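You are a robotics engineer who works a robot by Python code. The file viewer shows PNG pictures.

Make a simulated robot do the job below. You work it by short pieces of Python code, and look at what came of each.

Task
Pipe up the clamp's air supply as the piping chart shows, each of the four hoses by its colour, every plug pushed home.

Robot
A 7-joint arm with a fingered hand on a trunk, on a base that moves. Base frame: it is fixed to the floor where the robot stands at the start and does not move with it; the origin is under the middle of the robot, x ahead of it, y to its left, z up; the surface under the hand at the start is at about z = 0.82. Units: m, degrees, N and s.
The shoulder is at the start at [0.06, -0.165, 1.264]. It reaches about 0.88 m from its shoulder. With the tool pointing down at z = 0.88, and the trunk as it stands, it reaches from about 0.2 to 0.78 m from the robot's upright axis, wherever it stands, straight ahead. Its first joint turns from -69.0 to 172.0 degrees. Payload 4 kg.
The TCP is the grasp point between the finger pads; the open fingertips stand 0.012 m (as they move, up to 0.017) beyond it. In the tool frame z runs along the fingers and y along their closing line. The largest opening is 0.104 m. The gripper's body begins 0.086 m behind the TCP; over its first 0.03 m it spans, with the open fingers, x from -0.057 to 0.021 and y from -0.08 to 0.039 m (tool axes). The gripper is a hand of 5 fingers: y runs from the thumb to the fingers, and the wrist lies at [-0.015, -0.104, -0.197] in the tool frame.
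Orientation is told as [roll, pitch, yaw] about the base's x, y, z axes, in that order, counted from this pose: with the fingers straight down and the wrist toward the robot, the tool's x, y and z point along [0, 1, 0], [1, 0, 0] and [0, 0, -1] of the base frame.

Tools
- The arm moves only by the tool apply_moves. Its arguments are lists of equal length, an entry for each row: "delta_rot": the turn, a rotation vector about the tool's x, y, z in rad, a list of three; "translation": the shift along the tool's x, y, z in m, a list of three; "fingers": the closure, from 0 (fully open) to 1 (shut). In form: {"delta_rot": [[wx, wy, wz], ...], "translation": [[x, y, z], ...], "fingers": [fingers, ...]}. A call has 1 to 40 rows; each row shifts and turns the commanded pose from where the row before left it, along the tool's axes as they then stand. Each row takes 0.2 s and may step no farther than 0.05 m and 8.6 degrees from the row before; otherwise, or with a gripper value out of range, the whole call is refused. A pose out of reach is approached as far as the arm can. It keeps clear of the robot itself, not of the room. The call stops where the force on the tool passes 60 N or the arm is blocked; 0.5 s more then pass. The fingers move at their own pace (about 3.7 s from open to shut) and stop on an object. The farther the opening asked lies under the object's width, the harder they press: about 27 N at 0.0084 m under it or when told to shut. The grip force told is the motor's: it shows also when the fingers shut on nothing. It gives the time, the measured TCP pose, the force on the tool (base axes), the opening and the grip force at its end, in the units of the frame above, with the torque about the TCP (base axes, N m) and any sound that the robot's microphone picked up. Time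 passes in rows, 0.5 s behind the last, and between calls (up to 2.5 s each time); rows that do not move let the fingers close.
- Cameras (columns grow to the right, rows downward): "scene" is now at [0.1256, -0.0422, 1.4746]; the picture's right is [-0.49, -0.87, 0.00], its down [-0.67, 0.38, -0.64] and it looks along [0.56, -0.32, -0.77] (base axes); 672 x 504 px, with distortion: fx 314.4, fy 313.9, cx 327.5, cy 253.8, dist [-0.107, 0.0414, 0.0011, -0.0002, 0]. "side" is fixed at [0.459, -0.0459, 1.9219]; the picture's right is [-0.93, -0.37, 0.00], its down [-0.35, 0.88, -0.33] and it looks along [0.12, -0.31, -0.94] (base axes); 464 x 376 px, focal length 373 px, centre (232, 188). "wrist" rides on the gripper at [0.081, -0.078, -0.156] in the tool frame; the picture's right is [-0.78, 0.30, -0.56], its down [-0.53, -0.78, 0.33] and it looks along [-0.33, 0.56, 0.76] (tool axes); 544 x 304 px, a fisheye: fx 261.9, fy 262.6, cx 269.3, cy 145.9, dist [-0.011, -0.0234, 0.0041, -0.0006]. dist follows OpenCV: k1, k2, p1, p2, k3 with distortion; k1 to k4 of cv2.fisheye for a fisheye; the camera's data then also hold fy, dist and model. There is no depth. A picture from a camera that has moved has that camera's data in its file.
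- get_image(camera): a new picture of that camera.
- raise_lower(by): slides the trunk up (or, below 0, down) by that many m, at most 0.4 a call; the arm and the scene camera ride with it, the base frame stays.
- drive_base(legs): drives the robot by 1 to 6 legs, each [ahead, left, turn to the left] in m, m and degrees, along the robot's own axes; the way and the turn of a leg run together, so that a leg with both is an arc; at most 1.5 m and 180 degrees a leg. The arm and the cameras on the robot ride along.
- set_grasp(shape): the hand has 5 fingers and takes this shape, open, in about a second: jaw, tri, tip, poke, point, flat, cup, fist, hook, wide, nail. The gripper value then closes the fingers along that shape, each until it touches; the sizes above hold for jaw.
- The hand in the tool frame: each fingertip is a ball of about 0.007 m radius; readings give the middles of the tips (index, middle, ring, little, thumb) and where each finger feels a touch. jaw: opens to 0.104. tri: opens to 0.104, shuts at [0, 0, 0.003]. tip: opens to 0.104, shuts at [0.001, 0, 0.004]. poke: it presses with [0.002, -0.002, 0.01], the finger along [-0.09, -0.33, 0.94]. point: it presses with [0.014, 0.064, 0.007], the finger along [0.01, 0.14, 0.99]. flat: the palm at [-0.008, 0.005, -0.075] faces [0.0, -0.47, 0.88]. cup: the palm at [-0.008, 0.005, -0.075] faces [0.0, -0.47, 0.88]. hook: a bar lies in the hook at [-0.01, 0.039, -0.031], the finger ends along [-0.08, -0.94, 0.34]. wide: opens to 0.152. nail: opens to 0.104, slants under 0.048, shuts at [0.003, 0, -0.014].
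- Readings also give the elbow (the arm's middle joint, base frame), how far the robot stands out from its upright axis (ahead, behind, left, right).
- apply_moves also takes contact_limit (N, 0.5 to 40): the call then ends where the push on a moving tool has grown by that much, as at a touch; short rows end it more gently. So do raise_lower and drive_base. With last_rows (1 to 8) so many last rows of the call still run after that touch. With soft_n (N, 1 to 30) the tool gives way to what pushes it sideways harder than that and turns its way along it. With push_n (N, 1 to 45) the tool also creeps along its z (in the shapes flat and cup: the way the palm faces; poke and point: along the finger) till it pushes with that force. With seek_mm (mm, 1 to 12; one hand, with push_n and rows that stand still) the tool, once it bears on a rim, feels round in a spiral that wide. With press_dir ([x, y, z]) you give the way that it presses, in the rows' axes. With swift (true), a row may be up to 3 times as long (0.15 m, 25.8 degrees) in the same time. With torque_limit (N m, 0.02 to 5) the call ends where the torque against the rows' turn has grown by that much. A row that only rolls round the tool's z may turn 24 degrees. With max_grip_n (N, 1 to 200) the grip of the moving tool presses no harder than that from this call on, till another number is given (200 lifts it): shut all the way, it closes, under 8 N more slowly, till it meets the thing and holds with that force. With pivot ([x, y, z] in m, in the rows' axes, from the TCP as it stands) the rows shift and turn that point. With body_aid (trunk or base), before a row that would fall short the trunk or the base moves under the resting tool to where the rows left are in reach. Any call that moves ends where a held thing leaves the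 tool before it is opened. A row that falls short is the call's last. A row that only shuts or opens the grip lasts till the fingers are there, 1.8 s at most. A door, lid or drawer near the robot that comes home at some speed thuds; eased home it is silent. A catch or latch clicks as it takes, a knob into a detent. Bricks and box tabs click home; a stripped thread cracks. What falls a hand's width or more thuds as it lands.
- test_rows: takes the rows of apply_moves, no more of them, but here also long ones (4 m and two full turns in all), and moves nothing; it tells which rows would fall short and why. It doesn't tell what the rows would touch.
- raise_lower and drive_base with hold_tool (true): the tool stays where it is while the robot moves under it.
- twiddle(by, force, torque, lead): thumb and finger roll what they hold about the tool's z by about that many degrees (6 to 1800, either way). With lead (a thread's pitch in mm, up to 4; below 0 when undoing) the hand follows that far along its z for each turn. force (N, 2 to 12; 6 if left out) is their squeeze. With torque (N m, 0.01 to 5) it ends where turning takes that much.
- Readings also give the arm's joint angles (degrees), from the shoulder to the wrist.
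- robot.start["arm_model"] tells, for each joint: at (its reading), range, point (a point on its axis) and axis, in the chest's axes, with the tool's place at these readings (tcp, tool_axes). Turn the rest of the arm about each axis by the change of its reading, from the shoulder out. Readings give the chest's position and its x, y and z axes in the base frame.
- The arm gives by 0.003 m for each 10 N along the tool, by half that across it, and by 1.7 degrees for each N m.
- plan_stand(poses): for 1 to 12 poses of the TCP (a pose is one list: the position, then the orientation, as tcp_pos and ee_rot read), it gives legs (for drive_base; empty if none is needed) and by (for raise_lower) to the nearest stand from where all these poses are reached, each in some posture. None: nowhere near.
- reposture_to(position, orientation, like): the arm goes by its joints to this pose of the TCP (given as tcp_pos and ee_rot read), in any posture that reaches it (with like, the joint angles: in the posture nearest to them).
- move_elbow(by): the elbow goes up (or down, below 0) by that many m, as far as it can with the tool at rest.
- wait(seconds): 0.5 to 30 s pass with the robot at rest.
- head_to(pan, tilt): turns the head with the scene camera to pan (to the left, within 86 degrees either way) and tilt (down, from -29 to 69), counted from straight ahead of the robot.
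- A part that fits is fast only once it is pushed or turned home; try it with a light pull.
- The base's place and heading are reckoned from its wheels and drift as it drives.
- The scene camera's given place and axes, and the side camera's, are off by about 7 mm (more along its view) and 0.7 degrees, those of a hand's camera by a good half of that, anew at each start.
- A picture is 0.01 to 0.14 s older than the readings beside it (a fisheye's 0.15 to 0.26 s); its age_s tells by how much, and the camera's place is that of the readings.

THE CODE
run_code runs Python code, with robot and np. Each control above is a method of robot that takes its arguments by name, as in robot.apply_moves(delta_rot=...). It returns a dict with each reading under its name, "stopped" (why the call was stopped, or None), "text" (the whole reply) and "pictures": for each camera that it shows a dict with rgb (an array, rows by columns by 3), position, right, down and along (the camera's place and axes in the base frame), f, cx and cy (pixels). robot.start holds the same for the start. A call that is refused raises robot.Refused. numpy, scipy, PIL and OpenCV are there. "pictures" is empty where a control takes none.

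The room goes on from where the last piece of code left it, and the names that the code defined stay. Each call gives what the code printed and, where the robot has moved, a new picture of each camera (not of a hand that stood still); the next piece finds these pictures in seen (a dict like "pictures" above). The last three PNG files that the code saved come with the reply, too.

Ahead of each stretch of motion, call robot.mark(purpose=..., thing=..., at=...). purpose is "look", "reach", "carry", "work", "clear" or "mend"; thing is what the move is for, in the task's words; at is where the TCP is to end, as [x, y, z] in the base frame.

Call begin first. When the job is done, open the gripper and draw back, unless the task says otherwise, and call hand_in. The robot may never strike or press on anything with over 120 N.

Request:
begin()

```text
The code runs in /workdir/runs/start0.
clock: 0.0
tcp_pos: [0.4144, 0.0765, 1.122]
ee_rot: [0.1, 0.1, 0.0]
contact_force: [-0.7, 0.1, -0.4]
wrist_torque: [-0.01, -0.02, 0.0]
grip_width: 0.1034
gripper_force: 0.1
shape: jaw
fingertips: [[0.0057, 0.0577, 0.0034], [-0.0106, 0.0595, 0.0038], [-0.0279, 0.0598, -0.0001], [-0.0421, 0.057, -0.0194], [0.0003, -0.0593, 0.002]]
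joint angles: [83.7, 14.9, -73.5, 125.0, -124.9, 114.3, -83.9]
elbow: [0.3946, -0.2331, 1.2309]
trunk travel left (down, up): [-0.759, 0.151]
robot x, y, heading: [0.0012, 0.0003, 0.0]
stands out: [0.49, 0.24, 0.24, 0.306]
chest position: [0.0033, -0.0021, 1.264]
chest axes: [[1.0, 0.0, -0.0026], [0.0, 1.0, 0.0012], [0.0026, -0.0012, 1.0]]
head pan, tilt: [-29.3, 49.8]
at 0 s; pictures: scene, wrist, side
```

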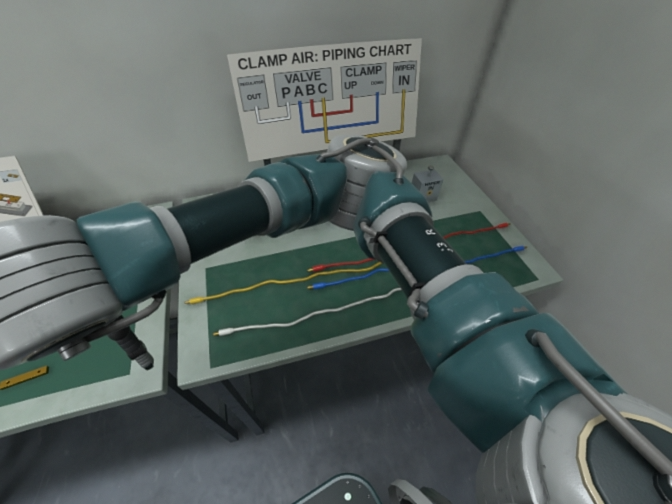

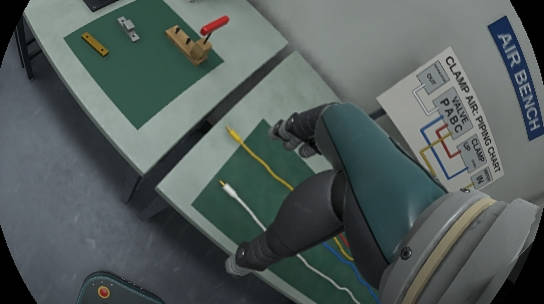

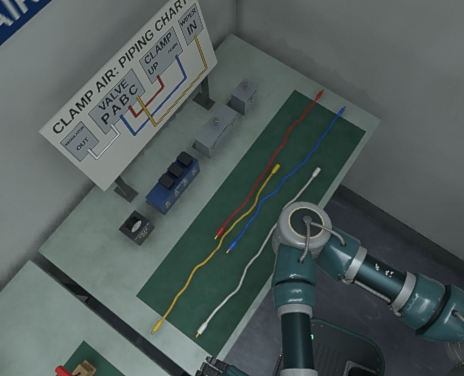

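```python
from PIL import Image
import cv2
print(robot.start.keys())
for k,v in robot.start.items():
    if k not in('pictures',): print(k, v)
for k,p in robot.start['pictures'].items():
    print(k,{a:b for a,b in p.items() if a!='rgb'})
def crop(p,box,s,name):
    im=Image.fromarray(p['rgb'] if isinstance(p,dict) else p).crop(box)
    im=im.resize((int(im.width*s),int(im.height*s)),Image.BICUBIC); im.save(name)
P0=robot.start['pictures']
crop(P0['scene'],(220,30,460,210),5,'a.png')
crop(P0['side'],(100,60,280,260),6,'b.png')
crop(P0['side'],(130,70,370,350),4,'c.png')
```

```text
dict_keys(['stopped', 'text', 'clock', 'tcp_pos', 'ee_rot', 'contact_force', 'wrist_torque', 'grip_width', 'gripper_force', 'shape', 'fingertips', 'joint angles', 'elbow', 'trunk travel left (down, up)', 'robot x, y, heading', 'stands out', 'chest position', 'chest axes', 'head pan, tilt', 'pictures', 'arm_model'])
stopped None
text clock: 0.0
tcp_pos: [0.4144, 0.0765, 1.122]
ee_rot: [0.1, 0.1, 0.0]
contact_force: [-0.7, 0.1, -0.4]
wrist_torque: [-0.01, -0.02, 0.0]
grip_width: 0.1034
gripper_force: 0.1
shape: jaw
fingertips: [[0.0057, 0.0577, 0.0034], [-0.0106, 0.0595, 0.0038], [-0.0279, 0.0598, -0.0001], [-0.0421, 0.057, -0.0194], [0.0003, -0.0593, 0.002]]
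joint angles: [83.7, 14.9, -73.5, 125.0, -124.9, 114.3, -83.9]
elbow: [0.3946, -0.2331, 1.2309]
trunk travel left (down, up): [-0.759, 0.151]
robot x, y, heading: [0.0012, 0.0003, 0.0]
stands out: [0.49, 0.24, 0.24, 0.306]
chest position: [0.0033, -0.0021, 1.264]
chest axes: [[1.0, 0.0, -0.0026], [0.0, 1.0, 0.0012], [0.0026, -0.0012, 1.0]]
head pan, tilt: [-29.3, 49.8]
clock 0.0
tcp_pos [0.4144, 0.0765, 1.122]
ee_rot [0.1, 0.1, 0.0]
contact_force [-0.7, 0.1, -0.4]
wrist_torque [-0.01, -0.02, 0.0]
grip_width 0.1034
gripper_force 0.1
shape jaw
fingertips [[0.0057, 0.0577, 0.0034], [-0.0106, 0.0595, 0.0038], [-0.0279, 0.0598, -0.0001], [-0.0421, 0.057, -0.0194], [0.0003, -0.0593, 0.002]]
joint angles [83.7, 14.9, -73.5, 125.0, -124.9, 114.3, -83.9]
elbow [0.3946, -0.2331, 1.2309]
trunk travel left (down, up) [-0.759, 0.151]
robot x, y, heading [0.0012, 0.0003, 0.0]
stands out [0.49, 0.24, 0.24, 0.306]
chest position [0.0033, -0.0021, 1.264]
chest axes [[1.0, 0.0, -0.0026], [0.0, 1.0, 0.0012], [0.0026, -0.0012, 1.0]]
head pan, tilt [-29.3, 49.8]
arm_model {'at': [83.72, 14.86, -73.51, 125.03, -124.93, 114.33, -83.86], 'range': [[-66.0, 170.0], [-23.0, 147.0], [-147.0, 147.0], [2.0, 144.0], [-164.0, 164.0], [-115.0, 115.0], [-172.0, 172.0]], 'point': [[0.0568, -0.0935, 0.0002], [0.0568, -0.1635, 0.0003], [0.1548, -0.1896, -0.0103], [0.389, -0.2321, -0.0297], [0.3745, -0.1329, -0.001], [0.3034, 0.0643, 0.0573], [0.3366, 0.0643, 0.0135]], 'axis': [[0.0, -1.0, 0.0012], [-0.1069, -0.0012, -0.9943], [0.961, -0.2565, -0.103], [0.0301, -0.2732, 0.9615], [-0.3267, 0.9064, 0.2678], [-0.7917, -0.1077, -0.6013], [0.605, -0.0012, -0.7963]], 'slides': [False, False, False, False, False, False, False], 'tcp': [0.4086, 0.079, -0.1396], 'tool_axes': [[0.0002, 1.0, -0.0014], [1.0, -0.0002, 0.0039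], [0.0039, -0.0014, -1.0]]}
scene {'position': array([ 0.1256, -0.0422,  1.4746]), 'right': array([-4.899e-01, -8.718e-01,  2.000e-04]), 'down': array([-0.6678,  0.3751, -0.6429]), 'along': array([ 0.5604, -0.3151, -0.766 ]), 'f': 314.4, 'cx': 327.5, 'cy': 253.8, 'fy': 313.9, 'dist': array([-0.107 ,  0.0414,  0.0011, -0.0002,  0.    ]), 'model': 'radial', 'age_s': 0.045}
wrist {'position': array([0.3369, 0.1564, 1.2789]), 'right': array([ 0.2961, -0.7769,  0.5557]), 'down': array([-0.7779, -0.5337, -0.3318]), 'along': array([ 0.5543, -0.334 , -0.7623]), 'f': 261.9, 'cx': 269.3, 'cy': 145.9, 'fy': 262.6, 'dist': array([-0.011 , -0.0234,  0.0041, -0.0006]), 'model': 'fisheye', 'age_s': 0.196}
side {'position': array([ 0.459 , -0.0459,  1.9219]), 'right': array([-0.9286, -0.3711,  0.    ]), 'down': array([-0.35  ,  0.8758, -0.3325]), 'along': array([ 0.1234, -0.3088, -0.9431]), 'f': 372.9, 'cx': 232.0, 'cy': 188.0, 'age_s': 0.096}
at 0 s; pictures: a.png, b.png, c.png
```

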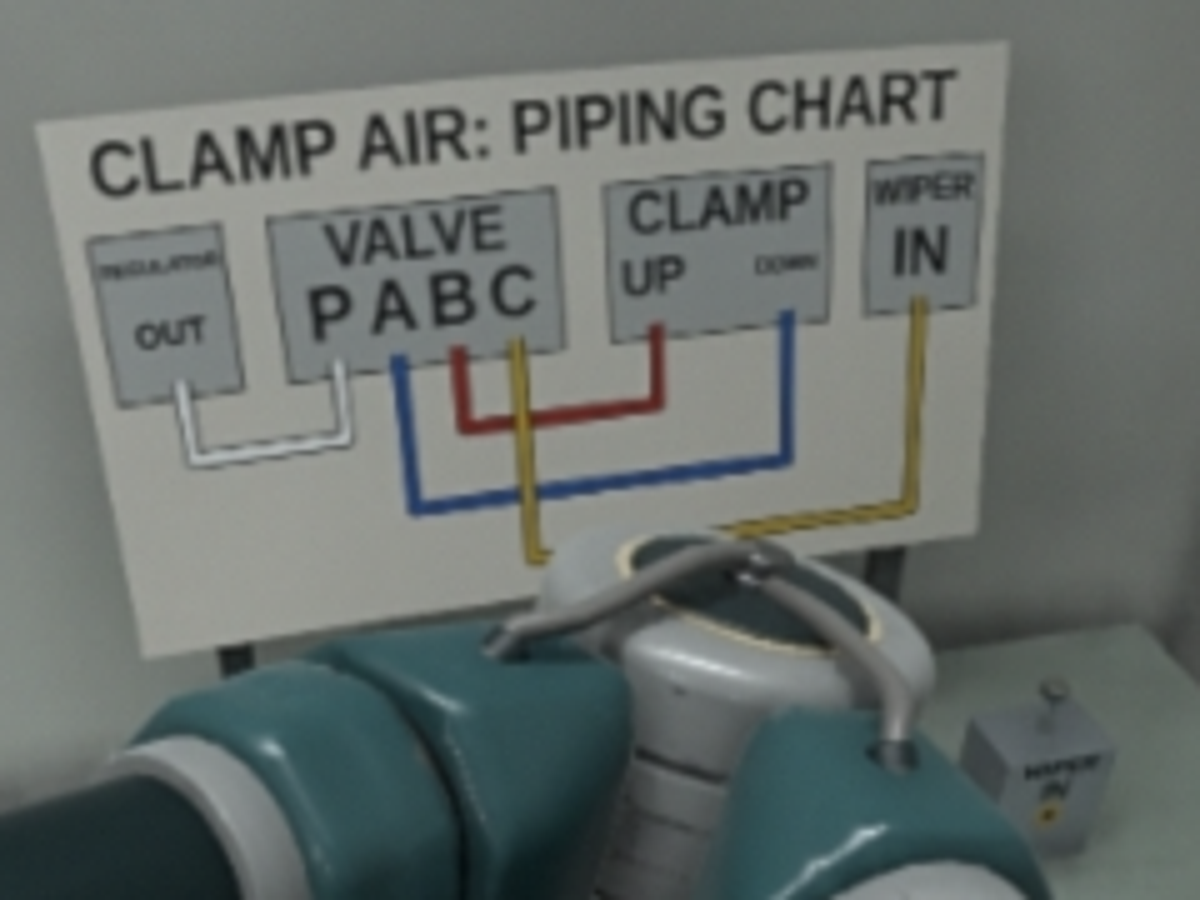

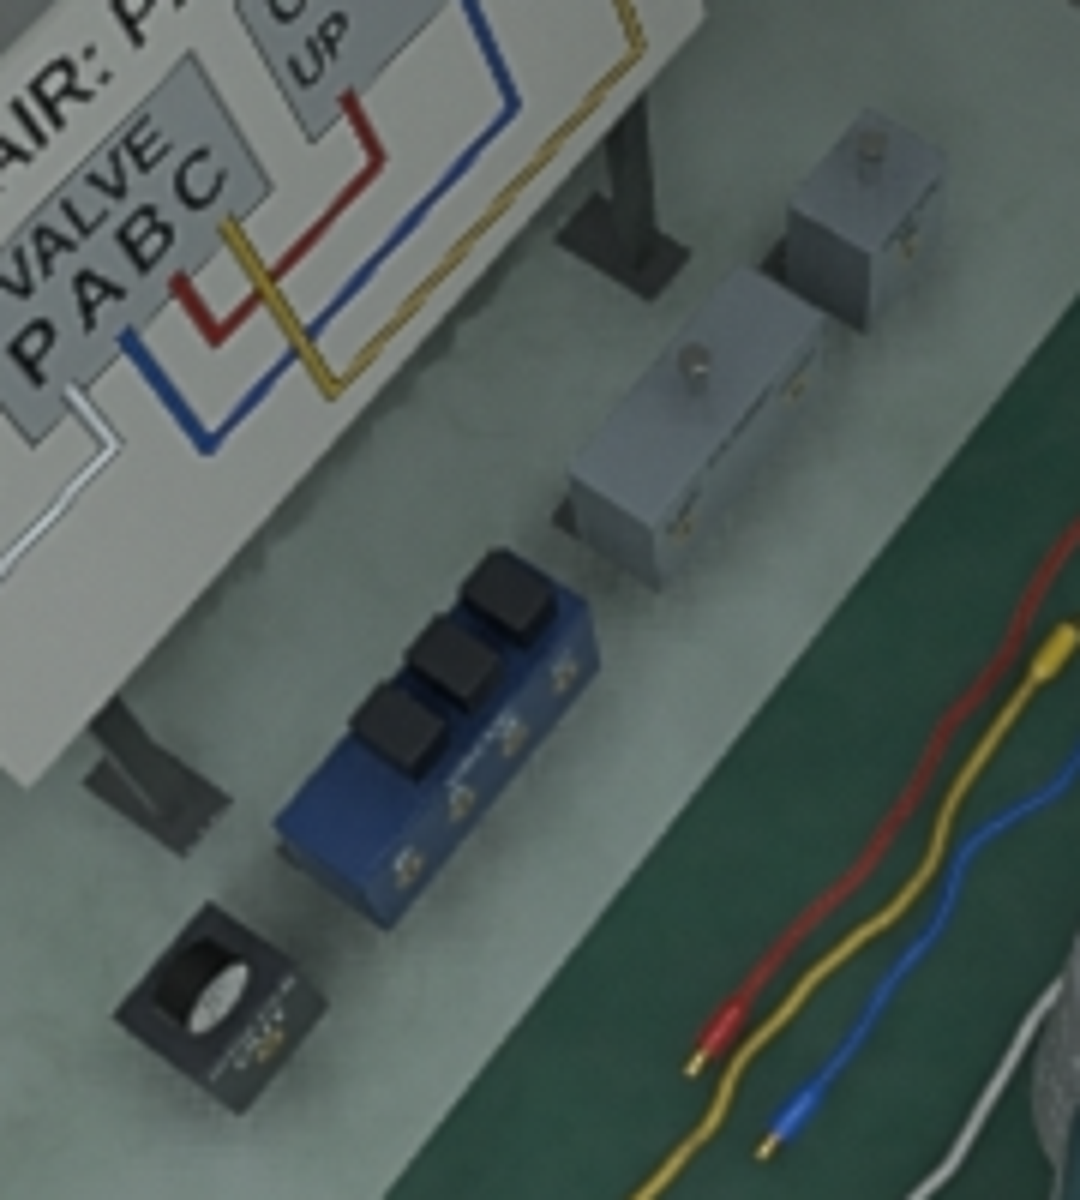

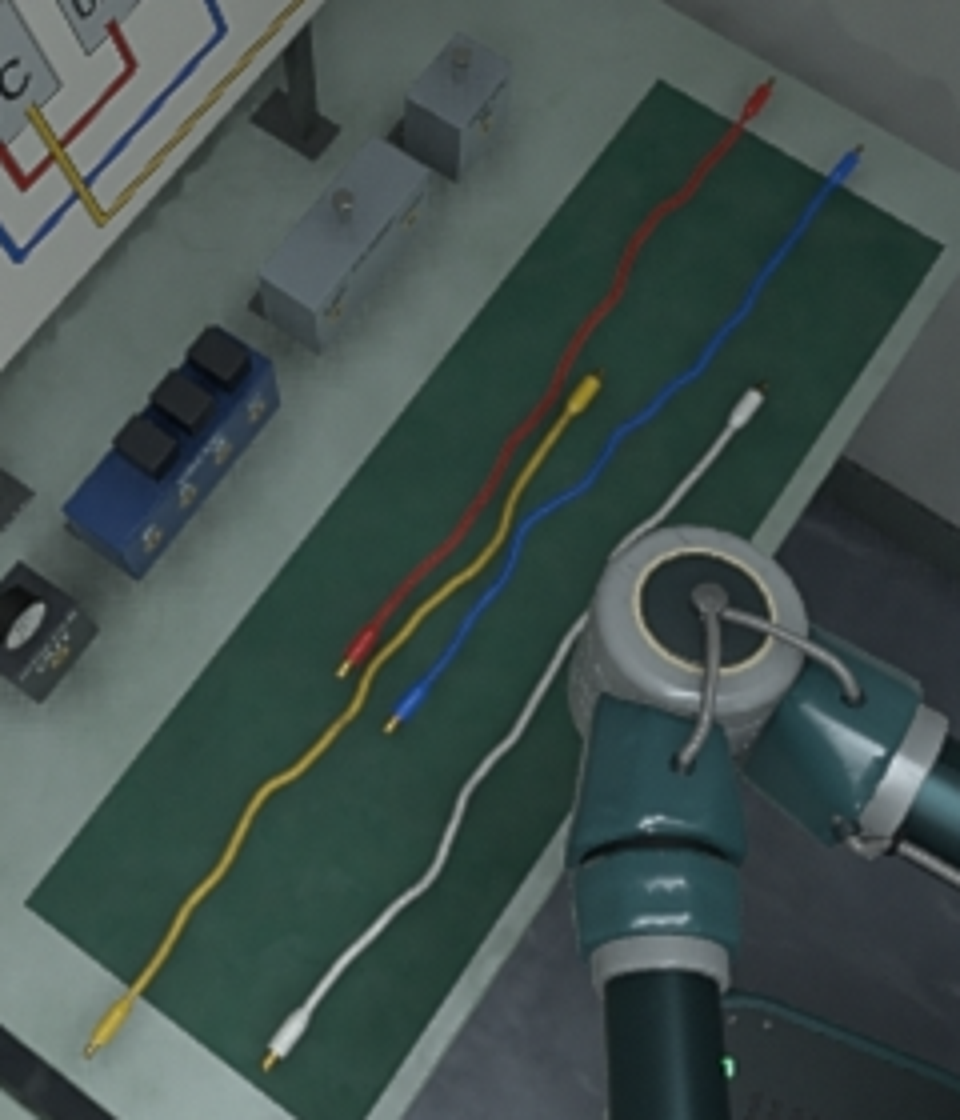

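```python
from scipy.spatial.transform import Rotation as Rot
np.set_printoptions(precision=4,suppress=True,linewidth=160)
def Kof(p): return np.array([[p['f'],0,p['cx']],[0,p.get('fy',p['f']),p['cy']],[0,0,1.]])
def Rof(p):
    M=np.stack([p['right'],p['down'],p['along']],1); u,s,vt=np.linalg.svd(M); return u@vt
def ray(p,uv):
    uv=np.array(uv,float).reshape(-1,1,2); K=Kof(p); m=p.get('model')
    if m=='fisheye': n=cv2.fisheye.undistortPoints(uv,K,np.array(p['dist'],float))
    elif m=='radial': n=cv2.undistortPointsIter(uv,K,np.array(p['dist'],float),None,None,(3,100,1e-9))
    else: n=cv2.undistortPoints(uv,K,None)
    n=n.reshape(-1,2); d=np.c_[n,np.ones(len(n))]@Rof(p).T
    d/=np.linalg.norm(d,axis=1)[:,None]
    return d[0] if len(d)==1 else d
def proj(p,X):
    X=(np.array(X,float).reshape(-1,3)-p['position'])@Rof(p); K=Kof(p); m=p.get('model')
    if m=='fisheye': uv=cv2.fisheye.projectPoints(X.reshape(-1,1,3),np.zeros(3),np.zeros(3),K,np.array(p['dist'],float))[0]
    else: uv=cv2.projectPoints(X,np.zeros(3),np.zeros(3),K,np.array(p['dist'],float) if m else None)[0]
    uv=uv.reshape(-1,2); return uv[0] if len(uv)==1 else uv
def onz(p,uv,z):
    d=ray(p,uv); return p['position']+d*((z-p['position'][2])/d[...,2])[...,None] if d.ndim>1 else p['position']+d*(z-p['position'][2])/d[2]
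def tri(*obs):
    A=np.zeros((3,3));b=np.zeros(3)
    for p,uv in obs:
        d=ray(p,uv);M=np.eye(3)-np.outer(d,d);A+=M;b+=M@p['position']
    X=np.linalg.solve(A,b); return X,[np.round(proj(p,X)-uv,1) for p,uv in obs]
sc,sd,wr=P0['scene'],P0['side'],P0['wrist']
c=lambda x,y:(130+x/4-.5,70+y/4-.5)
print('yellowL tip',tri((sc,(185,302)),(sd,c(88,1055))))
print('whiteL tip',tri((sc,(214,333)),(sd,c(267,1068))))
print('red R tip',tri((sc,(510,224)),(sd,c(772,80))))
print('mat FL',tri((sc,(206,268)),(sd,c(25,903))))
print('mat FR',tri((sc,(480,211)),(sd,c(660,79))))
print('mat NR',tri((sc,(539,279)),(sd,c(944,244))))
print('wiper',tri((sc,(220+1049/5-.5,30+815/5-.5)),(sd,(100+910/6-.5,60+243/6-.5))))
for n,xy in dict(yL=(88,1055),yR=(602,372),wL=(267,1068),wR=(765,385),rL=(340,675),rR=(772,80),bL=(388,730),bR=(862,146)).items():
    print(n,onz(sd,c(*xy),0.827))
crop(sc,(170,240,390,370),5,'a.png');crop(sc,(400,140,580,310),5,'b.png');crop(wr,(180,80,400,304),5,'c.png')
```

```text
yellowL tip (array([0.6546, 0.0719, 0.8031]), [array([ 0.2, -0.1]), array([-0.1,  0.2])])
whiteL tip (array([0.5349, 0.0319, 0.8047]), [array([-0.3,  0.1]), array([ 0.1, -0.2])])
red R tip (array([ 0.4438, -0.873 ,  0.8048]), [array([-1.5,  0.2]), array([ 1.1, -0.7])])
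mat FL (array([ 0.7441, -0.004 ,  0.7932]), [array([-0.1,  0. ]), array([ 0. , -0.1])])
mat FR (array([ 0.5366, -0.8406,  0.799 ]), [array([-1. ,  0.2]), array([ 0.7, -0.5])])
mat NR (array([ 0.2603, -0.7755,  0.8   ]), [array([-2.,  0.]), array([ 1.4, -0.7])])
wiper (array([ 0.6574, -0.7175,  0.8366]), [array([-0.2,  0. ]), array([ 0.1, -0.1])])
yL [0.6504 0.0689 0.827 ]
yR [ 0.4921 -0.5413  0.827 ]
wL [0.5334 0.031  0.827 ]
wR [ 0.368  -0.5788  0.827 ]
rL [ 0.5918 -0.238   0.827 ]
rR [ 0.4468 -0.8526  0.827 ]
bL [ 0.5433 -0.2134  0.827 ]
bR [ 0.357  -0.8184  0.827 ]
at 0 s; pictures: a.png, b.png, c.png
```

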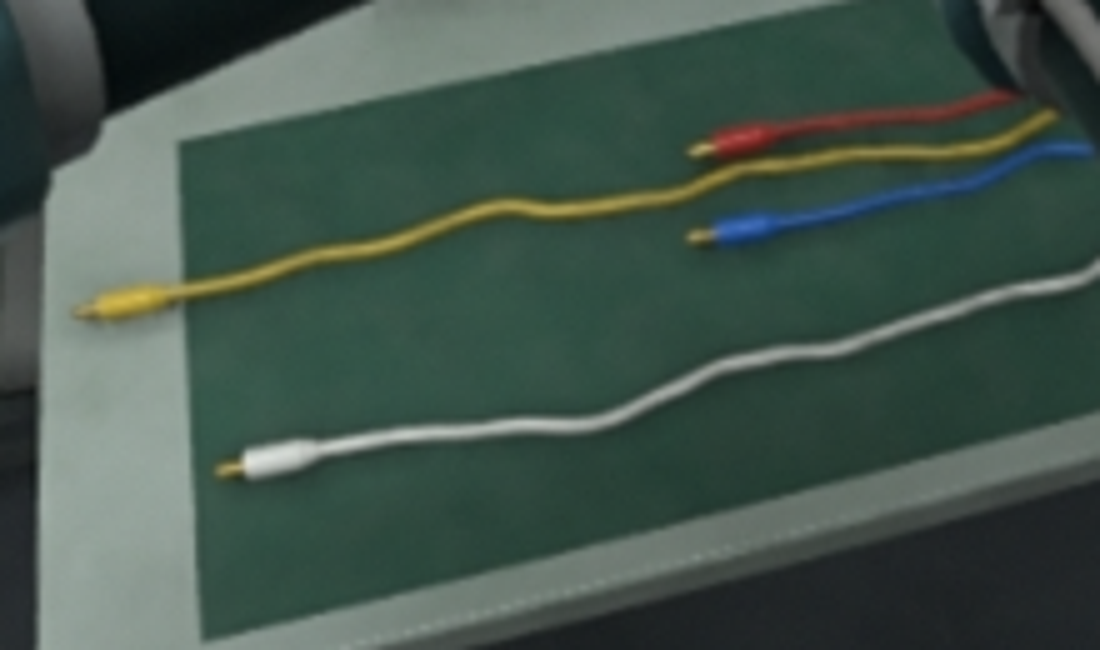

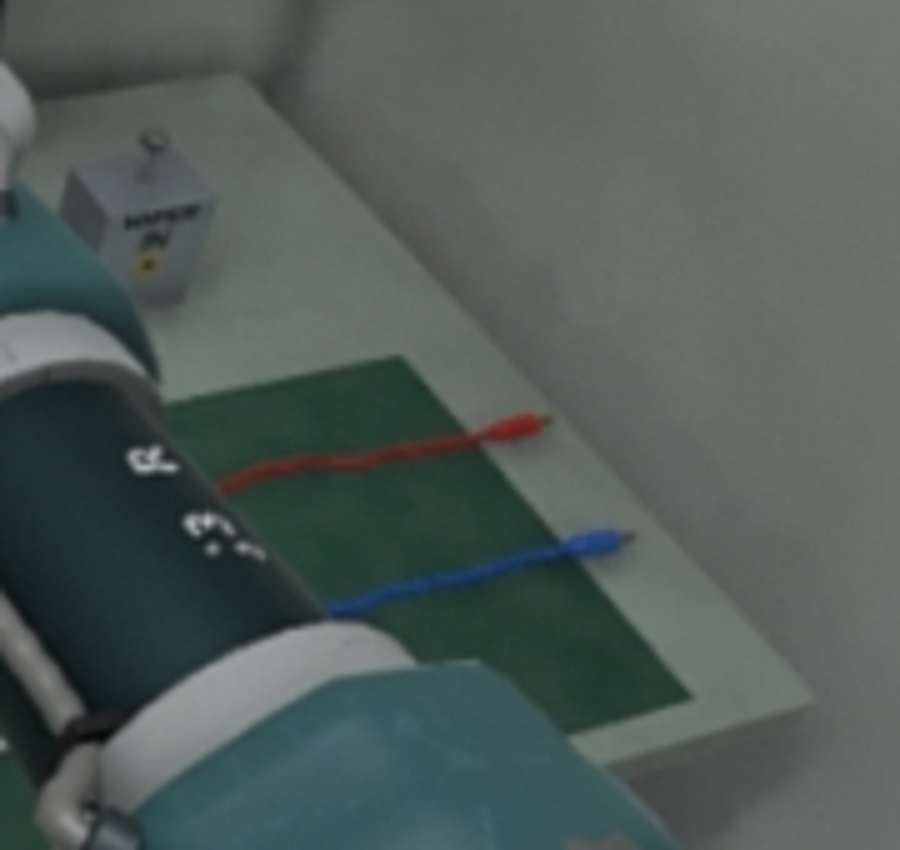

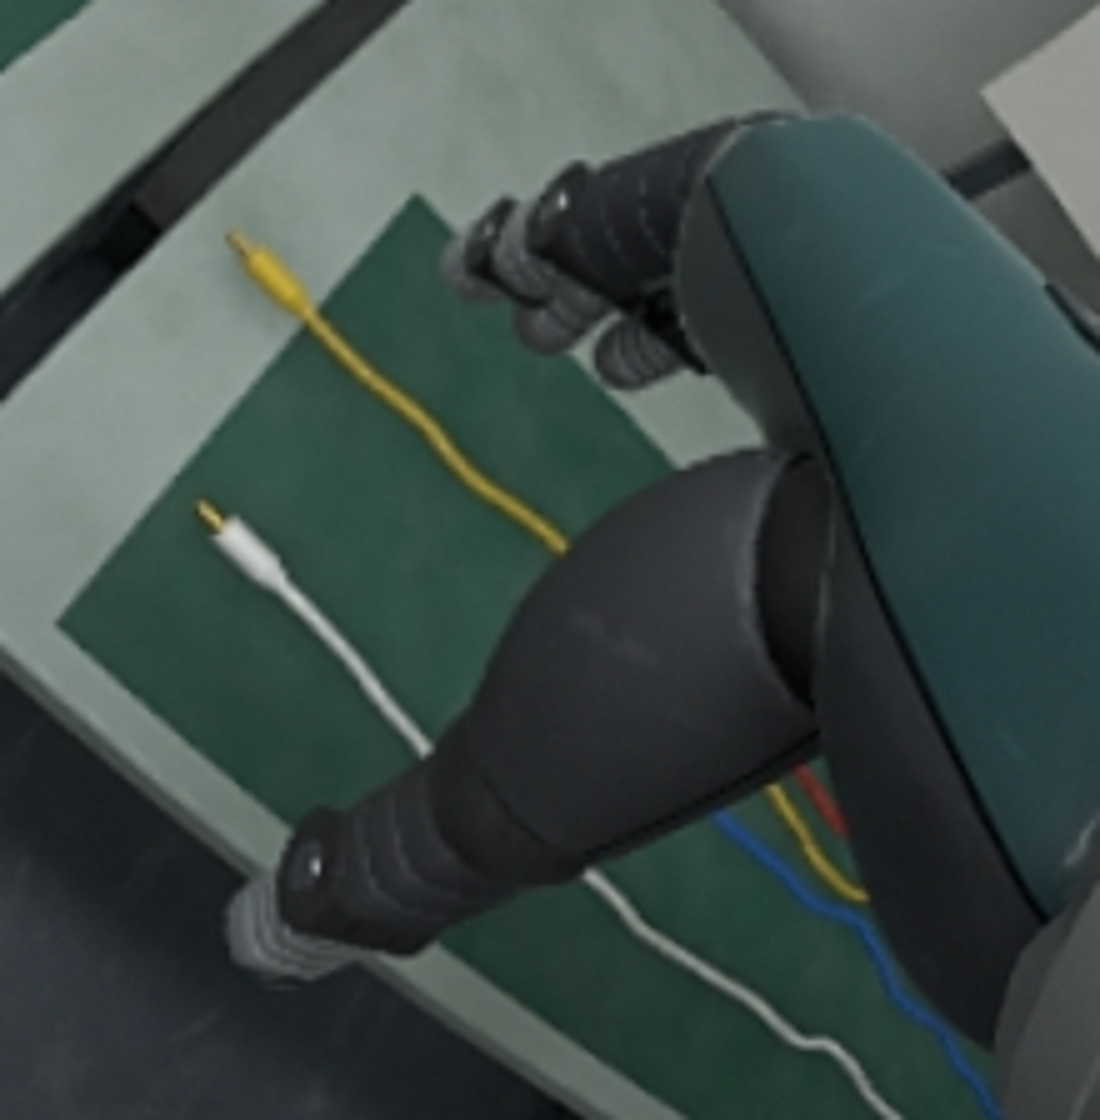

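```python
w=lambda x,y:(180+x/5-.5,80+y/5-.5)
a_=lambda x,y:(170+x/5-.5,240+y/5-.5)
b_=lambda x,y:(400+x/5-.5,140+y/5-.5)
s6=lambda x,y:(100+x/6-.5,60+y/6-.5)
print(tri((sc,a_(75,314)),(sd,c(88,1055)),(wr,w(230,233))))
print(tri((sc,a_(217,471)),(sd,c(267,1068)),(wr,w(200,503))))
print(tri((sc,a_(178,143)),(sd,c(25,903)),(wr,w(415,192))))
print(tri((sc,a_(201,641)),(wr,w(57,624))))
TH=np.radians(-13.9)
def Rz(a): return Rot.from_euler('z',a).as_matrix()
RB=Rz(TH)
toB=lambda X:np.array(X)@RB
frB=lambda X:np.array(X)@RB.T
for n,xy in dict(yL=(88,1055),yR=(602,372),wL=(267,1068),wR=(765,385),rL=(340,675),rR=(772,80),bL=(388,730),bR=(862,146)).items():
    print(n,toB(onz(sd,c(*xy),0.806)))
for n,xy in dict(OUT=(268,1047),P=(407,866),A=(459,802),B=(512,738),C=(563,675),UP=(682,526),DOWN=(796,386),IN=(910,243)).items():
    print(n,toB(onz(sd,s6(*xy),0.836)))
for n,xy in dict(regBL=(240,1115),valBL=(388,930),valBR=(600,665),clBL=(657,587),wiBL=(863,330),foot1=(232,800),foot2=(650,300)).items():
    print(n,toB(onz(sd,s6(*xy),0.80)))
print('table',toB(onz(sc,b_(815,697),.8)),toB(onz(sc,b_(238,74),.8)),toB(onz(sc,(178,386),.8)))
print('chart BL',toB(tri((sc,(220+143/5,30+658/5)),(sd,s6(25,788)))[0]),'TL',toB(tri((sc,(220+36/5,30+123/5)),(sd,(39,131)))[0]))
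print('wiper top', toB(tri((sc,b_(105,212)),(sd,s6(868,250)))[0]), toB(tri((sc,b_(153,138)),(sd,s6(872,142)))[0]))
print('floor-wall',toB(onz(sd,c(835,490),0)),toB(onz(sd,c(955,570),0)))
print('legs',toB(onz(sc,(237,438),0)),toB(onz(sc,(262,432),0)))
AM=robot.start['arm_model']
q0=np.array(AM['at']);PT=np.array(AM['point']);AX=np.array(AM['axis']);AX/=np.linalg.norm(AX,axis=1)[:,None];RNG=np.array(AM['range'])
def fk(q):
    R=np.eye(3);t=np.zeros(3);pts=[];axs=[]
    for i in range(7):
        pts.append(R@PT[i]+t);axs.append(R@AX[i])
        Ri=Rot.from_rotvec(AX[i]*np.radians(q[i]-q0[i])).as_matrix()
        t=t+R@(PT[i]-Ri@PT[i]);R=R@Ri
    return R@np.array(AM['tcp'])+t,R@np.array(AM['tool_axes']).T,np.array(pts),np.array(axs)
for x in fk(np.zeros(7)):print(x)
```

```text
(array([0.6509, 0.0696, 0.8129]), [array([ 0.6, -1.8]), array([ 0.8, -0. ]), array([-1.8, -0.3])])
(array([0.5329, 0.031 , 0.8156]), [array([ 0.1, -2.2]), array([ 0.5, -0.1]), array([-2.2,  0.6])])
(array([ 0.7397, -0.0048,  0.8033]), [array([ 0.4, -1.3]), array([0.7, 0. ]), array([-1.3, -0.4])])
(array([0.4605, 0.0609, 0.8122]), [array([ 0.3, -2.6]), array([-2.5,  1.5])])
yL [0.6179 0.2261 0.806 ]
yR [ 0.6106 -0.4163  0.806 ]
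wL [0.5113 0.16   0.806 ]
wR [ 0.497  -0.4838  0.806 ]
rL [ 0.635  -0.0918  0.806 ]
rR [ 0.642  -0.7354  0.806 ]
bL [ 0.581  -0.0793  0.806 ]
bR [ 0.5448 -0.7235  0.806 ]
OUT [0.8068 0.0236 0.836 ]
P [ 0.8099 -0.089   0.836 ]
A [ 0.8099 -0.1312  0.836 ]
B [ 0.8094 -0.1746  0.836 ]
C [ 0.8094 -0.2178  0.836 ]
UP [ 0.8102 -0.3229  0.836 ]
DOWN [ 0.8099 -0.4273  0.836 ]
IN [ 0.8108 -0.5382  0.836 ]
regBL [0.8074 0.0571 0.8   ]
valBL [ 0.8078 -0.0614  0.8   ]
valBR [ 0.8084 -0.2434  0.8   ]
clBL [ 0.811  -0.2983  0.8   ]
wiBL [ 0.8116 -0.4953  0.8   ]
foot1 [ 0.9198 -0.0686  0.8   ]
foot2 [ 0.9223 -0.44    0.8   ]
table [ 0.4188 -0.7628  0.8   ] [ 1.0487 -0.7551  0.8   ] [0.4081 0.243  0.8   ]
chart BL [0.9285 0.0016 0.9712] TL [0.9964 0.0002 1.2322]
wiper top [ 0.8095 -0.4936  0.8879] [ 0.8351 -0.5324  0.9185]
floor-wall [ 0.3685 -0.8034  0.    ] [ 0.1811 -0.7989  0.    ]
legs [0.4488 0.297  0.    ] [0.4459 0.1907 0.    ]
[ 0.0235 -0.1497 -0.8801]
[[ 0.0001  0.8001 -0.5998]
 [ 1.     -0.0008 -0.0009]
 [-0.0012 -0.5998 -0.8001]]
[[ 0.0568 -0.0935  0.0002]
 [ 0.0568 -0.1635  0.0003]
 [ 0.057  -0.1636 -0.1017]
 [ 0.0776 -0.1638 -0.3396]
 [ 0.0578 -0.164  -0.442 ]
 [ 0.0583 -0.1643 -0.6596]
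 [ 0.0584 -0.1644 -0.7145]]
[[ 0.     -1.      0.0012]
 [-1.     -0.     -0.0025]
 [ 0.0025 -0.0011 -1.    ]
 [-0.     -1.      0.0012]
 [ 0.0026 -0.0012 -1.    ]
 [-0.     -1.      0.0012]
 [ 0.0025 -0.0012 -1.    ]]
at 0 s; pictures: none, as the robot has not moved
```

```python
from scipy.optimize import least_squares
R0=np.array([[0,1,0],[1,0,0],[0,0,-1.]]).T
def Rtool(rpy): return Rot.from_euler('xyz',rpy,degrees=True).as_matrix()@R0
def rpy_of(R): return Rot.from_matrix(R@R0.T).as_euler('xyz',degrees=True)
def RtB(yaw,tilt=0,roll=0):
    # tool orientation in bench frame; tilt>0: fingers lean toward the nose (+x tool)
    return Rz(np.radians(yaw))@R0@Rot.from_euler('x',roll,degrees=True).as_matrix()@Rot.from_euler('y',tilt,degrees=True).as_matrix()
print(RtB(-90,10))
pz,Rzero,ptz,axz=fk(np.zeros(7))
WT=Rzero.T@(ptz[5]-pz);print('wrist centre in tool',WT)
SH=ptz[1]
def rv(a,t): return Rot.from_rotvec(np.outer(np.atleast_1d(t),a)).as_matrix()
def ik_all(p,R,psis=np.radians(np.arange(-30,150,3.))):
    W=p+R@WT-SH;d=np.linalg.norm(W)
    a=np.hypot(.34,.02);b=np.hypot(.32,.02)
    cg=(d*d-a*a-b*b)/(2*a*b)
    if abs(cg)>1:return None
    q4=np.arccos(cg)+np.arctan2(.02,.34)+np.arctan2(.02,.32)
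    R4=rv([0,-1,0],q4)[0];e0=np.array([.02,0,-.34]);w0=e0+R4@np.array([-.02,0,-.32])
    n0=w0/np.linalg.norm(w0);m0=e0-n0*(e0@n0);m0/=np.linalg.norm(m0);F0=np.stack([n0,m0,np.cross(n0,m0)],1)
    n=W/d;m=np.array([0,0,-1.])+n*n[2];m/=np.linalg.norm(m);F=np.stack([n,m,np.cross(n,m)],1)
    R3=rv(-n,psis)@F@F0.T
    e=Rot.from_matrix(R3).as_euler('YXZ',degrees=True);q123=-e
    Rw=np.transpose(R3@R4,(0,2,1))@R@Rzero.T
    e=Rot.from_matrix(Rw).as_euler('ZYZ',degrees=True)
    wrap=lambda x:(x+180)%360-180
    q567=np.c_[wrap(-e[:,0]+180),e[:,1],wrap(-e[:,2]+180)]
    Q=np.c_[q123,np.full(len(psis),np.degrees(q4)),q567]
    mar=np.minimum(Q-RNG[:,0],RNG[:,1]-Q)
    return Q,mar.min(1),np.degrees(psis),SH+R3@e0,d
Q,m,ps,E,d=ik_all(np.array(AM['tcp']),np.array(AM['tool_axes']).T);i=np.argmin(np.abs(Q-q0).sum(1));print(Q[i],ps[i])
poses={'wL':(0.51,0.13,.807,0),'yL':(.618,.195,.807,0),'rL':(.635,-.12,.807,0),'bL':(.58,-.11,.807,0),
'wR':(.497,-.455,.807,-180),'yR':(.61,-.385,.807,-180),'rR':(.642,-.705,.807,-180),'bR':(.545,-.695,.807,-180),
'OUT':(.79,.024,.836,-90),'P':(.79,-.089,.836,-90),'C':(.79,-.218,.836,-90),'UP':(.79,-.323,.836,-90),'IN':(.79,-.538,.836,-90)}
def evalstand(u,v,h,zc,names=None,verbose=False,tilt=7):
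    out=[]
    for n in names or poses:
        x=poses[n];Rr=Rz(np.radians(h))
        for dz in (0,.08):
            r=ik_all(Rr.T@(np.array(x[:3])+[0,0,dz]-[u,v,zc]),Rr.T@RtB(x[3],tilt))
            if r is None: 
                out.append(-99)
                if verbose:print(n,dz,'far')
                continue
            Q,m,ps,E,d=r;m=np.minimum(m,Q[:,3]-20);i=np.argmax(m);out.append(m[i])
            if verbose: print(n,dz,np.round(Q[i]),'m',round(m[i]),'psi',ps[i].round(),ps[m>3][[0,-1]].round() if (m>3).any() else None,'d',round(d,3))
    return min(out)
res=[]
for u in (.15,.2,.25,.3):
  rr=[]
  for v in (-.35,-.3,-.25,-.2,-.15,-.1):
    for h in (-15,0,15,30,45):
      for zc in (1.2,1.264,1.33,1.4):
        rr.append((round(evalstand(u,v,h,zc),1),u,v,h,zc))
  rr.sort(reverse=True);print(rr[:4])
```

```text
[[ 0.9848  0.      0.1736]
 [ 0.     -1.      0.    ]
 [ 0.1736  0.     -0.9848]]
wrist centre in tool [-0.0149 -0.1044 -0.1973]
[  84.549    15.0296  -74.1462  125.0201 -124.2834  113.6701  -83.3574] 78.0
[(np.float64(-0.0), 0.15, -0.15, 30, 1.2), (np.float64(-1.6), 0.15, -0.2, 45, 1.264), (np.float64(-3.4), 0.15, -0.25, 45, 1.2), (np.float64(-3.9), 0.15, -0.2, 45, 1.2)]
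[(np.float64(3.4), 0.2, -0.2, 30, 1.264), (np.float64(3.0), 0.2, -0.15, 15, 1.2), (np.float64(2.8), 0.2, -0.25, 45, 1.264), (np.float64(0.7), 0.2, -0.2, 45, 1.33)]
[(np.float64(8.3), 0.25, -0.2, 30, 1.33), (np.float64(6.8), 0.25, -0.25, 45, 1.33), (np.float64(4.3), 0.25, -0.2, 45, 1.33), (np.float64(4.0), 0.25, -0.2, 30, 1.264)]
[(np.float64(8.9), 0.3, -0.15, 30, 1.4), (np.float64(8.3), 0.3, -0.2, 45, 1.4), (np.float64(8.1), 0.3, -0.2, 30, 1.33), (np.float64(7.2), 0.3, -0.15, 15, 1.33)]
at 0 s; pictures: none, as the robot has not moved
```

```python
for s in [(.2,-.15,0,1.264),(.2,-.15,15,1.264),(.22,-.2,30,1.3)]:
    print(s);evalstand(*s,verbose=True)
crop(wr,(40,230,220,304),5,'a.png');crop(sd,(290,290,410,376),7,'b.png');crop(sc,(150,350,450,504),4,'c.png')
```

```text
(0.2, -0.15, 0, 1.264)
wL 0 [  12.  -14.  -74.   87.  154.   87. -105.] m 9 psi 9.0 [-15.  84.] d 0.505
wL 0.08 [  60.  -16. -105.   97. -155.   99.  -63.] m 7 psi 72.0 [-3. 87.] d 0.469
yL 0 [  50.  -24.  -98.   58. -164.   75.  -81.] m -1 psi 63.0 None d 0.597
yL 0.08 [  55.  -23.  -90.   69. -162.   86.  -85.] m 0 psi 60.0 None d 0.566
rL 0 [  88.   11. -141.  110. -159.   61.  -39.] m 5 psi 126.0 [111. 129.] d 0.41
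rL 0.08 [  96.   18. -133.  120. -150.   65.  -48.] m 14 psi 120.0 [ 75. 135.] d 0.364
bL 0 [ -19.  -14.  -22.  117.  158.   66. -165.] m 6 psi -27.0 [-30. 123.] d 0.38
bL 0.08 [  95.   12. -135.  127. -152.   73.  -39.] m 12 psi 120.0 [-27. 135.] d 0.329
wR 0 [  70.   61. -112.  102.  -88.   85.   44.] m 30 psi 111.0 [ 78. 129.] d 0.446
wR 0.08 [  88.   65. -122.  112.  -81.   89.   46.] m 25 psi 111.0 [ 87. 123.] d 0.404
yR 0 [  76.   40. -115.   81.  -76.   87.   41.] m 28 psi 111.0 [ 75. 135.] d 0.529
yR 0.08 [  89.   43. -121.   90.  -69.   89.   43.] m 26 psi 114.0 [ 84. 132.] d 0.494
rR 0 [ 55.  26.  49.  18. 124.  99. -37.] m -2 psi -30.0 None d 0.658
rR 0.08 [  84.   51. -127.   42.  -74.   95.  -11.] m 20 psi 129.0 [-30. 141.] d 0.631
bR 0 [  73.   65. -118.   63.  -84.   85.    0.] m 29 psi 126.0 [-30. 141.] d 0.584
bR 0.08 [  91.   71. -126.   74.  -85.   93.    3.] m 21 psi 120.0 [ 90. 129.] d 0.552
OUT 0 far
OUT 0.08 far
P 0 [  64.  -13.  -89.   37. -138.  101.  -34.] m 10 psi 75.0 [ 54. 132.] d 0.638
P 0.08 [  82.   -9. -108.   51. -109.  102.  -26.] m 13 psi 102.0 [ 75. 144.] d 0.614
C 0 [  80.    7. -118.   63. -110.   89.  -23.] m 26 psi 111.0 [-12. 138.] d 0.582
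C 0.08 [  91.    9. -121.   73. -101.   92.  -22.] m 23 psi 117.0 [ -9. 141.] d 0.555
UP 0 [  80.   22. -117.   73. -116.   86.  -26.] m 29 psi 111.0 [-24. 138.] d 0.555
UP 0.08 [  91.   24. -120.   81. -109.   90.  -26.] m 25 psi 114.0 [-21. 138.] d 0.527
IN 0 [  74.   46. -107.   71. -128.   76.  -46.] m 36 psi 108.0 [-30. 135.] d 0.56
IN 0.08 [  86.   50. -111.   80. -123.   82.  -48.] m 33 psi 108.0 [-30. 132.] d 0.532
(0.2, -0.15, 15, 1.264)
wL 0 [  67.   -8. -119.   94. -149.   89.  -43.] m 15 psi 90.0 [-21. 117.] d 0.478
wL 0.08 [  72.   -6. -109.  104. -144.   98.  -47.] m 17 psi 87.0 [-15. 123.] d 0.439
yL 0 [  63.  -10. -107.   70. -150.   77.  -64.] m 13 psi 84.0 [  3. 120.] d 0.564
yL 0.08 [  69.   -7.  -99.   80. -147.   86.  -68.] m 16 psi 81.0 [  9. 126.] d 0.531
rL 0 [  89.   25. -146.  118. -163.   66.  -31.] m 1 psi 129.0 None d 0.377
rL 0.08 [  96.   34. -137.  128. -155.   70.  -43.] m 9 psi 120.0 [ 87. 126.] d 0.326
bL 0 [ -23.  -18.   -8.  123.  159.   64. -166.] m 5 psi -30.0 [-30.  -6.] d 0.349
bL 0.08 [  93.   29. -137.  134. -156.   80.  -36.] m 8 psi 117.0 [-27. 126.] d 0.294
wR 0 [ 53.  80. -99. 108. -90.  80.  44.] m 35 psi 117.0 [ 78. 129.] d 0.421
wR 0.08 [  73.   88. -109.  118.  -85.   90.   46.] m 25 psi 111.0 [ 87. 111.] d 0.376
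yR 0 [  72.   60. -113.   90.  -77.   83.   43.] m 32 psi 114.0 [ 75. 132.] d 0.496
yR 0.08 [  86.   66. -118.   99.  -74.   90.   46.] m 25 psi 111.0 [ 84. 126.] d 0.459
rR 0 [  36.   63.  -53.   36. -110.   99.  -15.] m 16 psi 96.0 [-30. 147.] d 0.64
rR 0.08 [  82.   75. -122.   51.  -79.   94.   -9.] m 21 psi 126.0 [-30. 135.] d 0.612
bR 0 [  54.   83. -103.   68.  -82.   80.   -0.] m 35 psi 132.0 [-30. 141.] d 0.57
bR 0.08 [-51.  82.  25.  78. -97. 100.   1.] m 15 psi 108.0 [-30. 111.] d 0.538
OUT 0 far
OUT 0.08 [  81.  -10. -110.   37. -102.  102.  -24.] m 13 psi 105.0 [ 72. 141.] d 0.639
P 0 [  80.    7. -120.   58. -100.   91.  -16.] m 24 psi 114.0 [-15. 138.] d 0.597
P 0.08 [  92.    9. -124.   68.  -92.   93.  -14.] m 22 psi 120.0 [ 87. 141.] d 0.57
C 0 [  82.   27. -120.   77. -109.   88.  -15.] m 27 psi 114.0 [-27. 138.] d 0.542
C 0.08 [  94.   29. -124.   85. -102.   92.  -15.] m 23 psi 117.0 [-24. 135.] d 0.512
UP 0 [  82.   42. -119.   84. -116.   86.  -20.] m 28 psi 114.0 [-30. 135.] d 0.516
UP 0.08 [  94.   46. -122.   93. -111.   91.  -21.] m 24 psi 114.0 [-30. 132.] d 0.485
IN 0 [  73.   67. -109.   80. -128.   74.  -41.] m 36 psi 114.0 [-30. 132.] d 0.53
IN 0.08 [  85.   72. -110.   89. -126.   83.  -46.] m 32 psi 108.0 [-30. 123.] d 0.5
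(0.22, -0.2, 30, 1.3)
wL 0 [  66.   -5. -120.   87. -146.   88.  -35.] m 18 psi 93.0 [-21. 126.] d 0.506
wL 0.08 [  73.   -2. -114.   98. -140.   95.  -36.] m 20 psi 93.0 [-15. 132.] d 0.463
yL 0 [  65.   -6. -112.   64. -145.   74.  -54.] m 17 psi 93.0 [ -3. 132.] d 0.58
yL 0.08 [  71.   -1. -105.   77. -142.   84.  -57.] m 22 psi 90.0 [  0. 141.] d 0.543
rL 0 [ -18.  -17.    3.  117.  158.   60. -156.] m 6 psi -24.0 [-27.   6.] d 0.382
rL 0.08 [ -15.  -16.   -0.  129.  157.   75. -158.] m 7 psi -21.0 [-24. 123.] d 0.323
bL 0 [ -26.   -8.  -10.  120.  151.   62. -140.] m 13 psi -21.0 [-30.  27.] d 0.363
bL 0.08 [ -24.  -10.  -12.  133.  151.   76. -147.] m 11 psi -21.0 [-30. 120.] d 0.301
wR 0 [-32.  80. -23. 112. -95.  71.  51.] m 32 psi 123.0 [ 72. 138.] d 0.404
wR 0.08 [ -55.   60.   23.  123. -102.  102.   50.] m 11 psi 93.0 [ 84. 141.] d 0.348
yR 0 [ 52.  72. -99.  96. -80.  74.  49.] m 41 psi 117.0 [ 69. 135.] d 0.472
yR 0.08 [  73.   80. -111.  107.  -77.   81.   53.] m 34 psi 114.0 [ 78. 123.] d 0.426
rR 0 [ -4.  79. -44.  53. -79.  81.  -4.] m 33 psi 132.0 [-30. 147.] d 0.609
rR 0.08 [-49.  73.  26.  67. -99. 100.  -0.] m 15 psi 105.0 [-30. 147.] d 0.574
bR 0 [ -49.   54.   30.   76. -116.   98.    1.] m 17 psi 96.0 [-30. 120.] d 0.544
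bR 0.08 [ 26.  20.  93.  87. 113. 108. -79.] m 7 psi -30.0 [-30.  93.] d 0.505
OUT 0 [ 53. -19.  13.  23. 127.  98. -43.] m 3 psi -24.0 [-27. 138.] d 0.654
OUT 0.08 [  85.    0. -127.   45.  -83.   95.  -14.] m 20 psi 123.0 [ 78. 141.] d 0.626
P 0 [  77.   18. -120.   63. -100.   89.   -7.] m 26 psi 114.0 [-30. 138.] d 0.584
P 0.08 [  88.   22. -122.   74.  -93.   93.   -5.] m 22 psi 117.0 [-24. 138.] d 0.552
C 0 [  77.   39. -119.   83. -109.   88.   -5.] m 27 psi 114.0 [-30. 135.] d 0.523
C 0.08 [  89.   43. -122.   92. -104.   93.   -4.] m 22 psi 114.0 [-30. 132.] d 0.486
UP 0 [  73.   55. -116.   91. -119.   86.   -9.] m 29 psi 114.0 [-30. 132.] d 0.492
UP 0.08 [  90.   60. -124.  100. -113.   91.  -10.] m 23 psi 114.0 [-30. 126.] d 0.453
IN 0 [  59.   80. -105.   89. -129.   71.  -27.] m 35 psi 123.0 [-30. 132.] d 0.498
IN 0.08 [  68.   89. -101.   99. -128.   81.  -34.] m 34 psi 114.0 [-30. 114.] d 0.459
at 0 s; pictures: a.png, b.png, c.png
```

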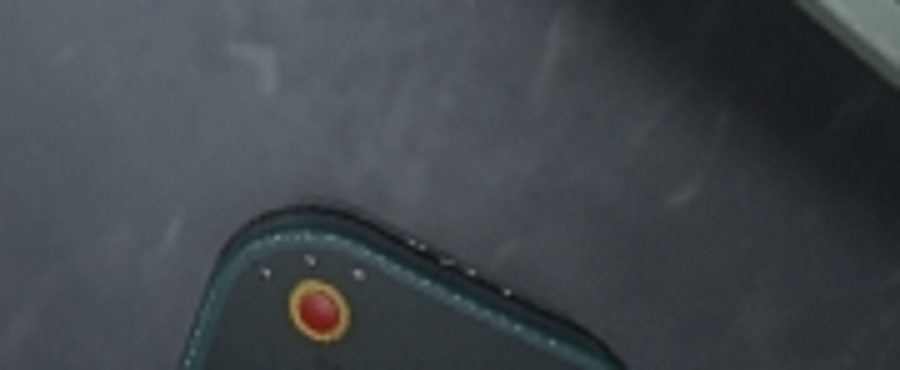

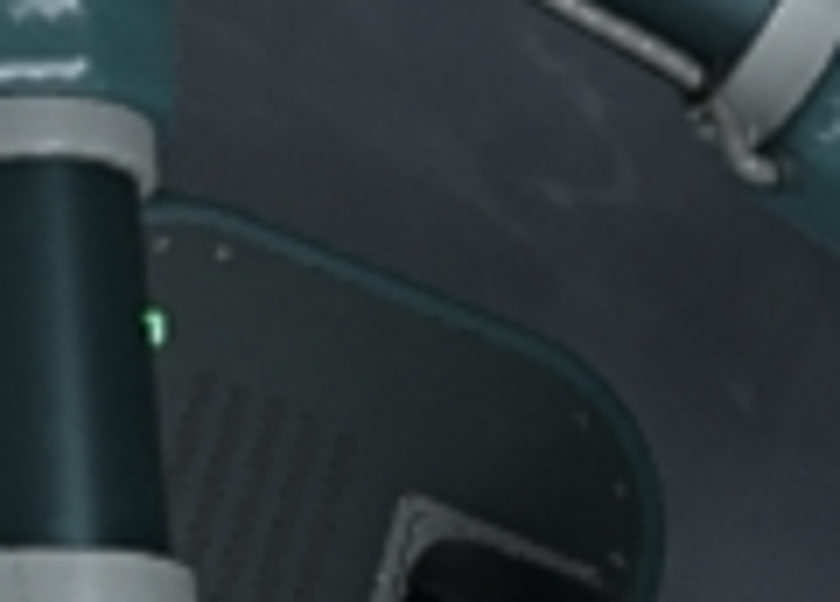

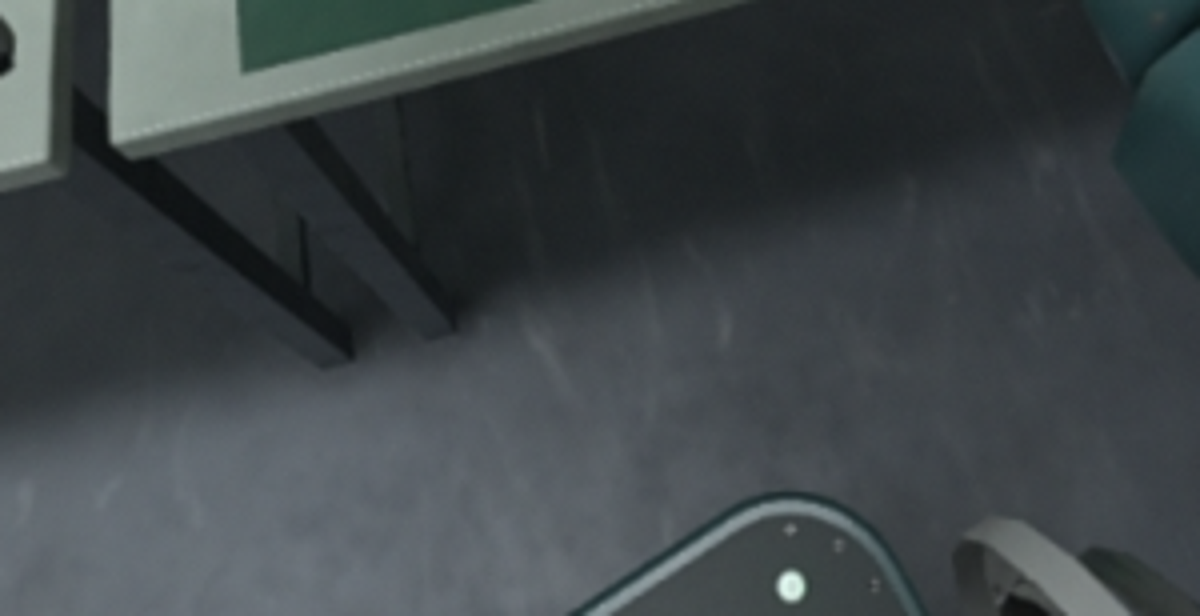

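```python
PS=np.radians(np.arange(40,135,3.))
def evalpose(x,u,v,h,zc,tilt=7,verbose=False):
    Rr=Rz(np.radians(h))
    r=ik_all(Rr.T@(np.array(x[:3])-[u,v,zc]),Rr.T@RtB(x[3],tilt),PS)
    if r is None:
        if verbose: print('far')
        return -99
    Q,m,ps,E,d=r;m=np.minimum(m,Q[:,3]-25);m=np.where(Q[:,4]>0,-50,m);i=np.argmax(m)
    if verbose: print(np.round(Q[i]),'m',round(m[i]),'psi',ps[i].round(),ps[m>3][[0,-1]].round() if (m>3).any() else None,'d',round(d,3),'elbow',(Rr@E[i]+[u,v,zc]).round(2))
    return m[i]
for u in (.15,.18,.21,.24,.27):
  rr=[]
  for v in (-.25,-.2,-.15,-.1,-.05):
    for h in (-15,0,8,14,22,30,45):
      for zc in (1.14,1.17,1.2,1.23,1.264):
        rr.append((float(round(min(evalpose(x,u,v,h,zc) for x in poses.values()),1)),u,v,h,zc))
  rr.sort(reverse=True);print(rr[:5])
```

```text
[(6.0, 0.15, -0.15, 22, 1.14), (5.1, 0.15, -0.15, 30, 1.17), (2.6, 0.15, -0.2, 45, 1.2), (2.2, 0.15, -0.15, 30, 1.2), (1.8, 0.15, -0.15, 22, 1.17)]
[(7.0, 0.18, -0.15, 22, 1.17), (5.9, 0.18, -0.15, 14, 1.14), (5.9, 0.18, -0.2, 30, 1.2), (4.3, 0.18, -0.15, 22, 1.2), (3.8, 0.18, -0.25, 45, 1.23)]
[(7.3, 0.21, -0.15, 14, 1.17), (5.9, 0.21, -0.15, 14, 1.2), (5.0, 0.21, -0.15, 8, 1.14), (4.7, 0.21, -0.2, 30, 1.23), (4.5, 0.21, -0.2, 30, 1.2)]
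[(6.7, 0.24, -0.15, 8, 1.17), (6.5, 0.24, -0.15, 8, 1.2), (6.5, 0.24, -0.2, 22, 1.23), (5.9, 0.24, -0.2, 22, 1.2), (5.5, 0.24, -0.15, 14, 1.2)]
[(6.7, 0.27, -0.2, 22, 1.23), (6.2, 0.27, -0.15, 8, 1.2), (5.4, 0.27, -0.25, 30, 1.264), (4.7, 0.27, -0.15, 14, 1.2), (4.4, 0.27, -0.25, 45, 1.264)]
at 0 s; pictures: none, as the robot has not moved
```

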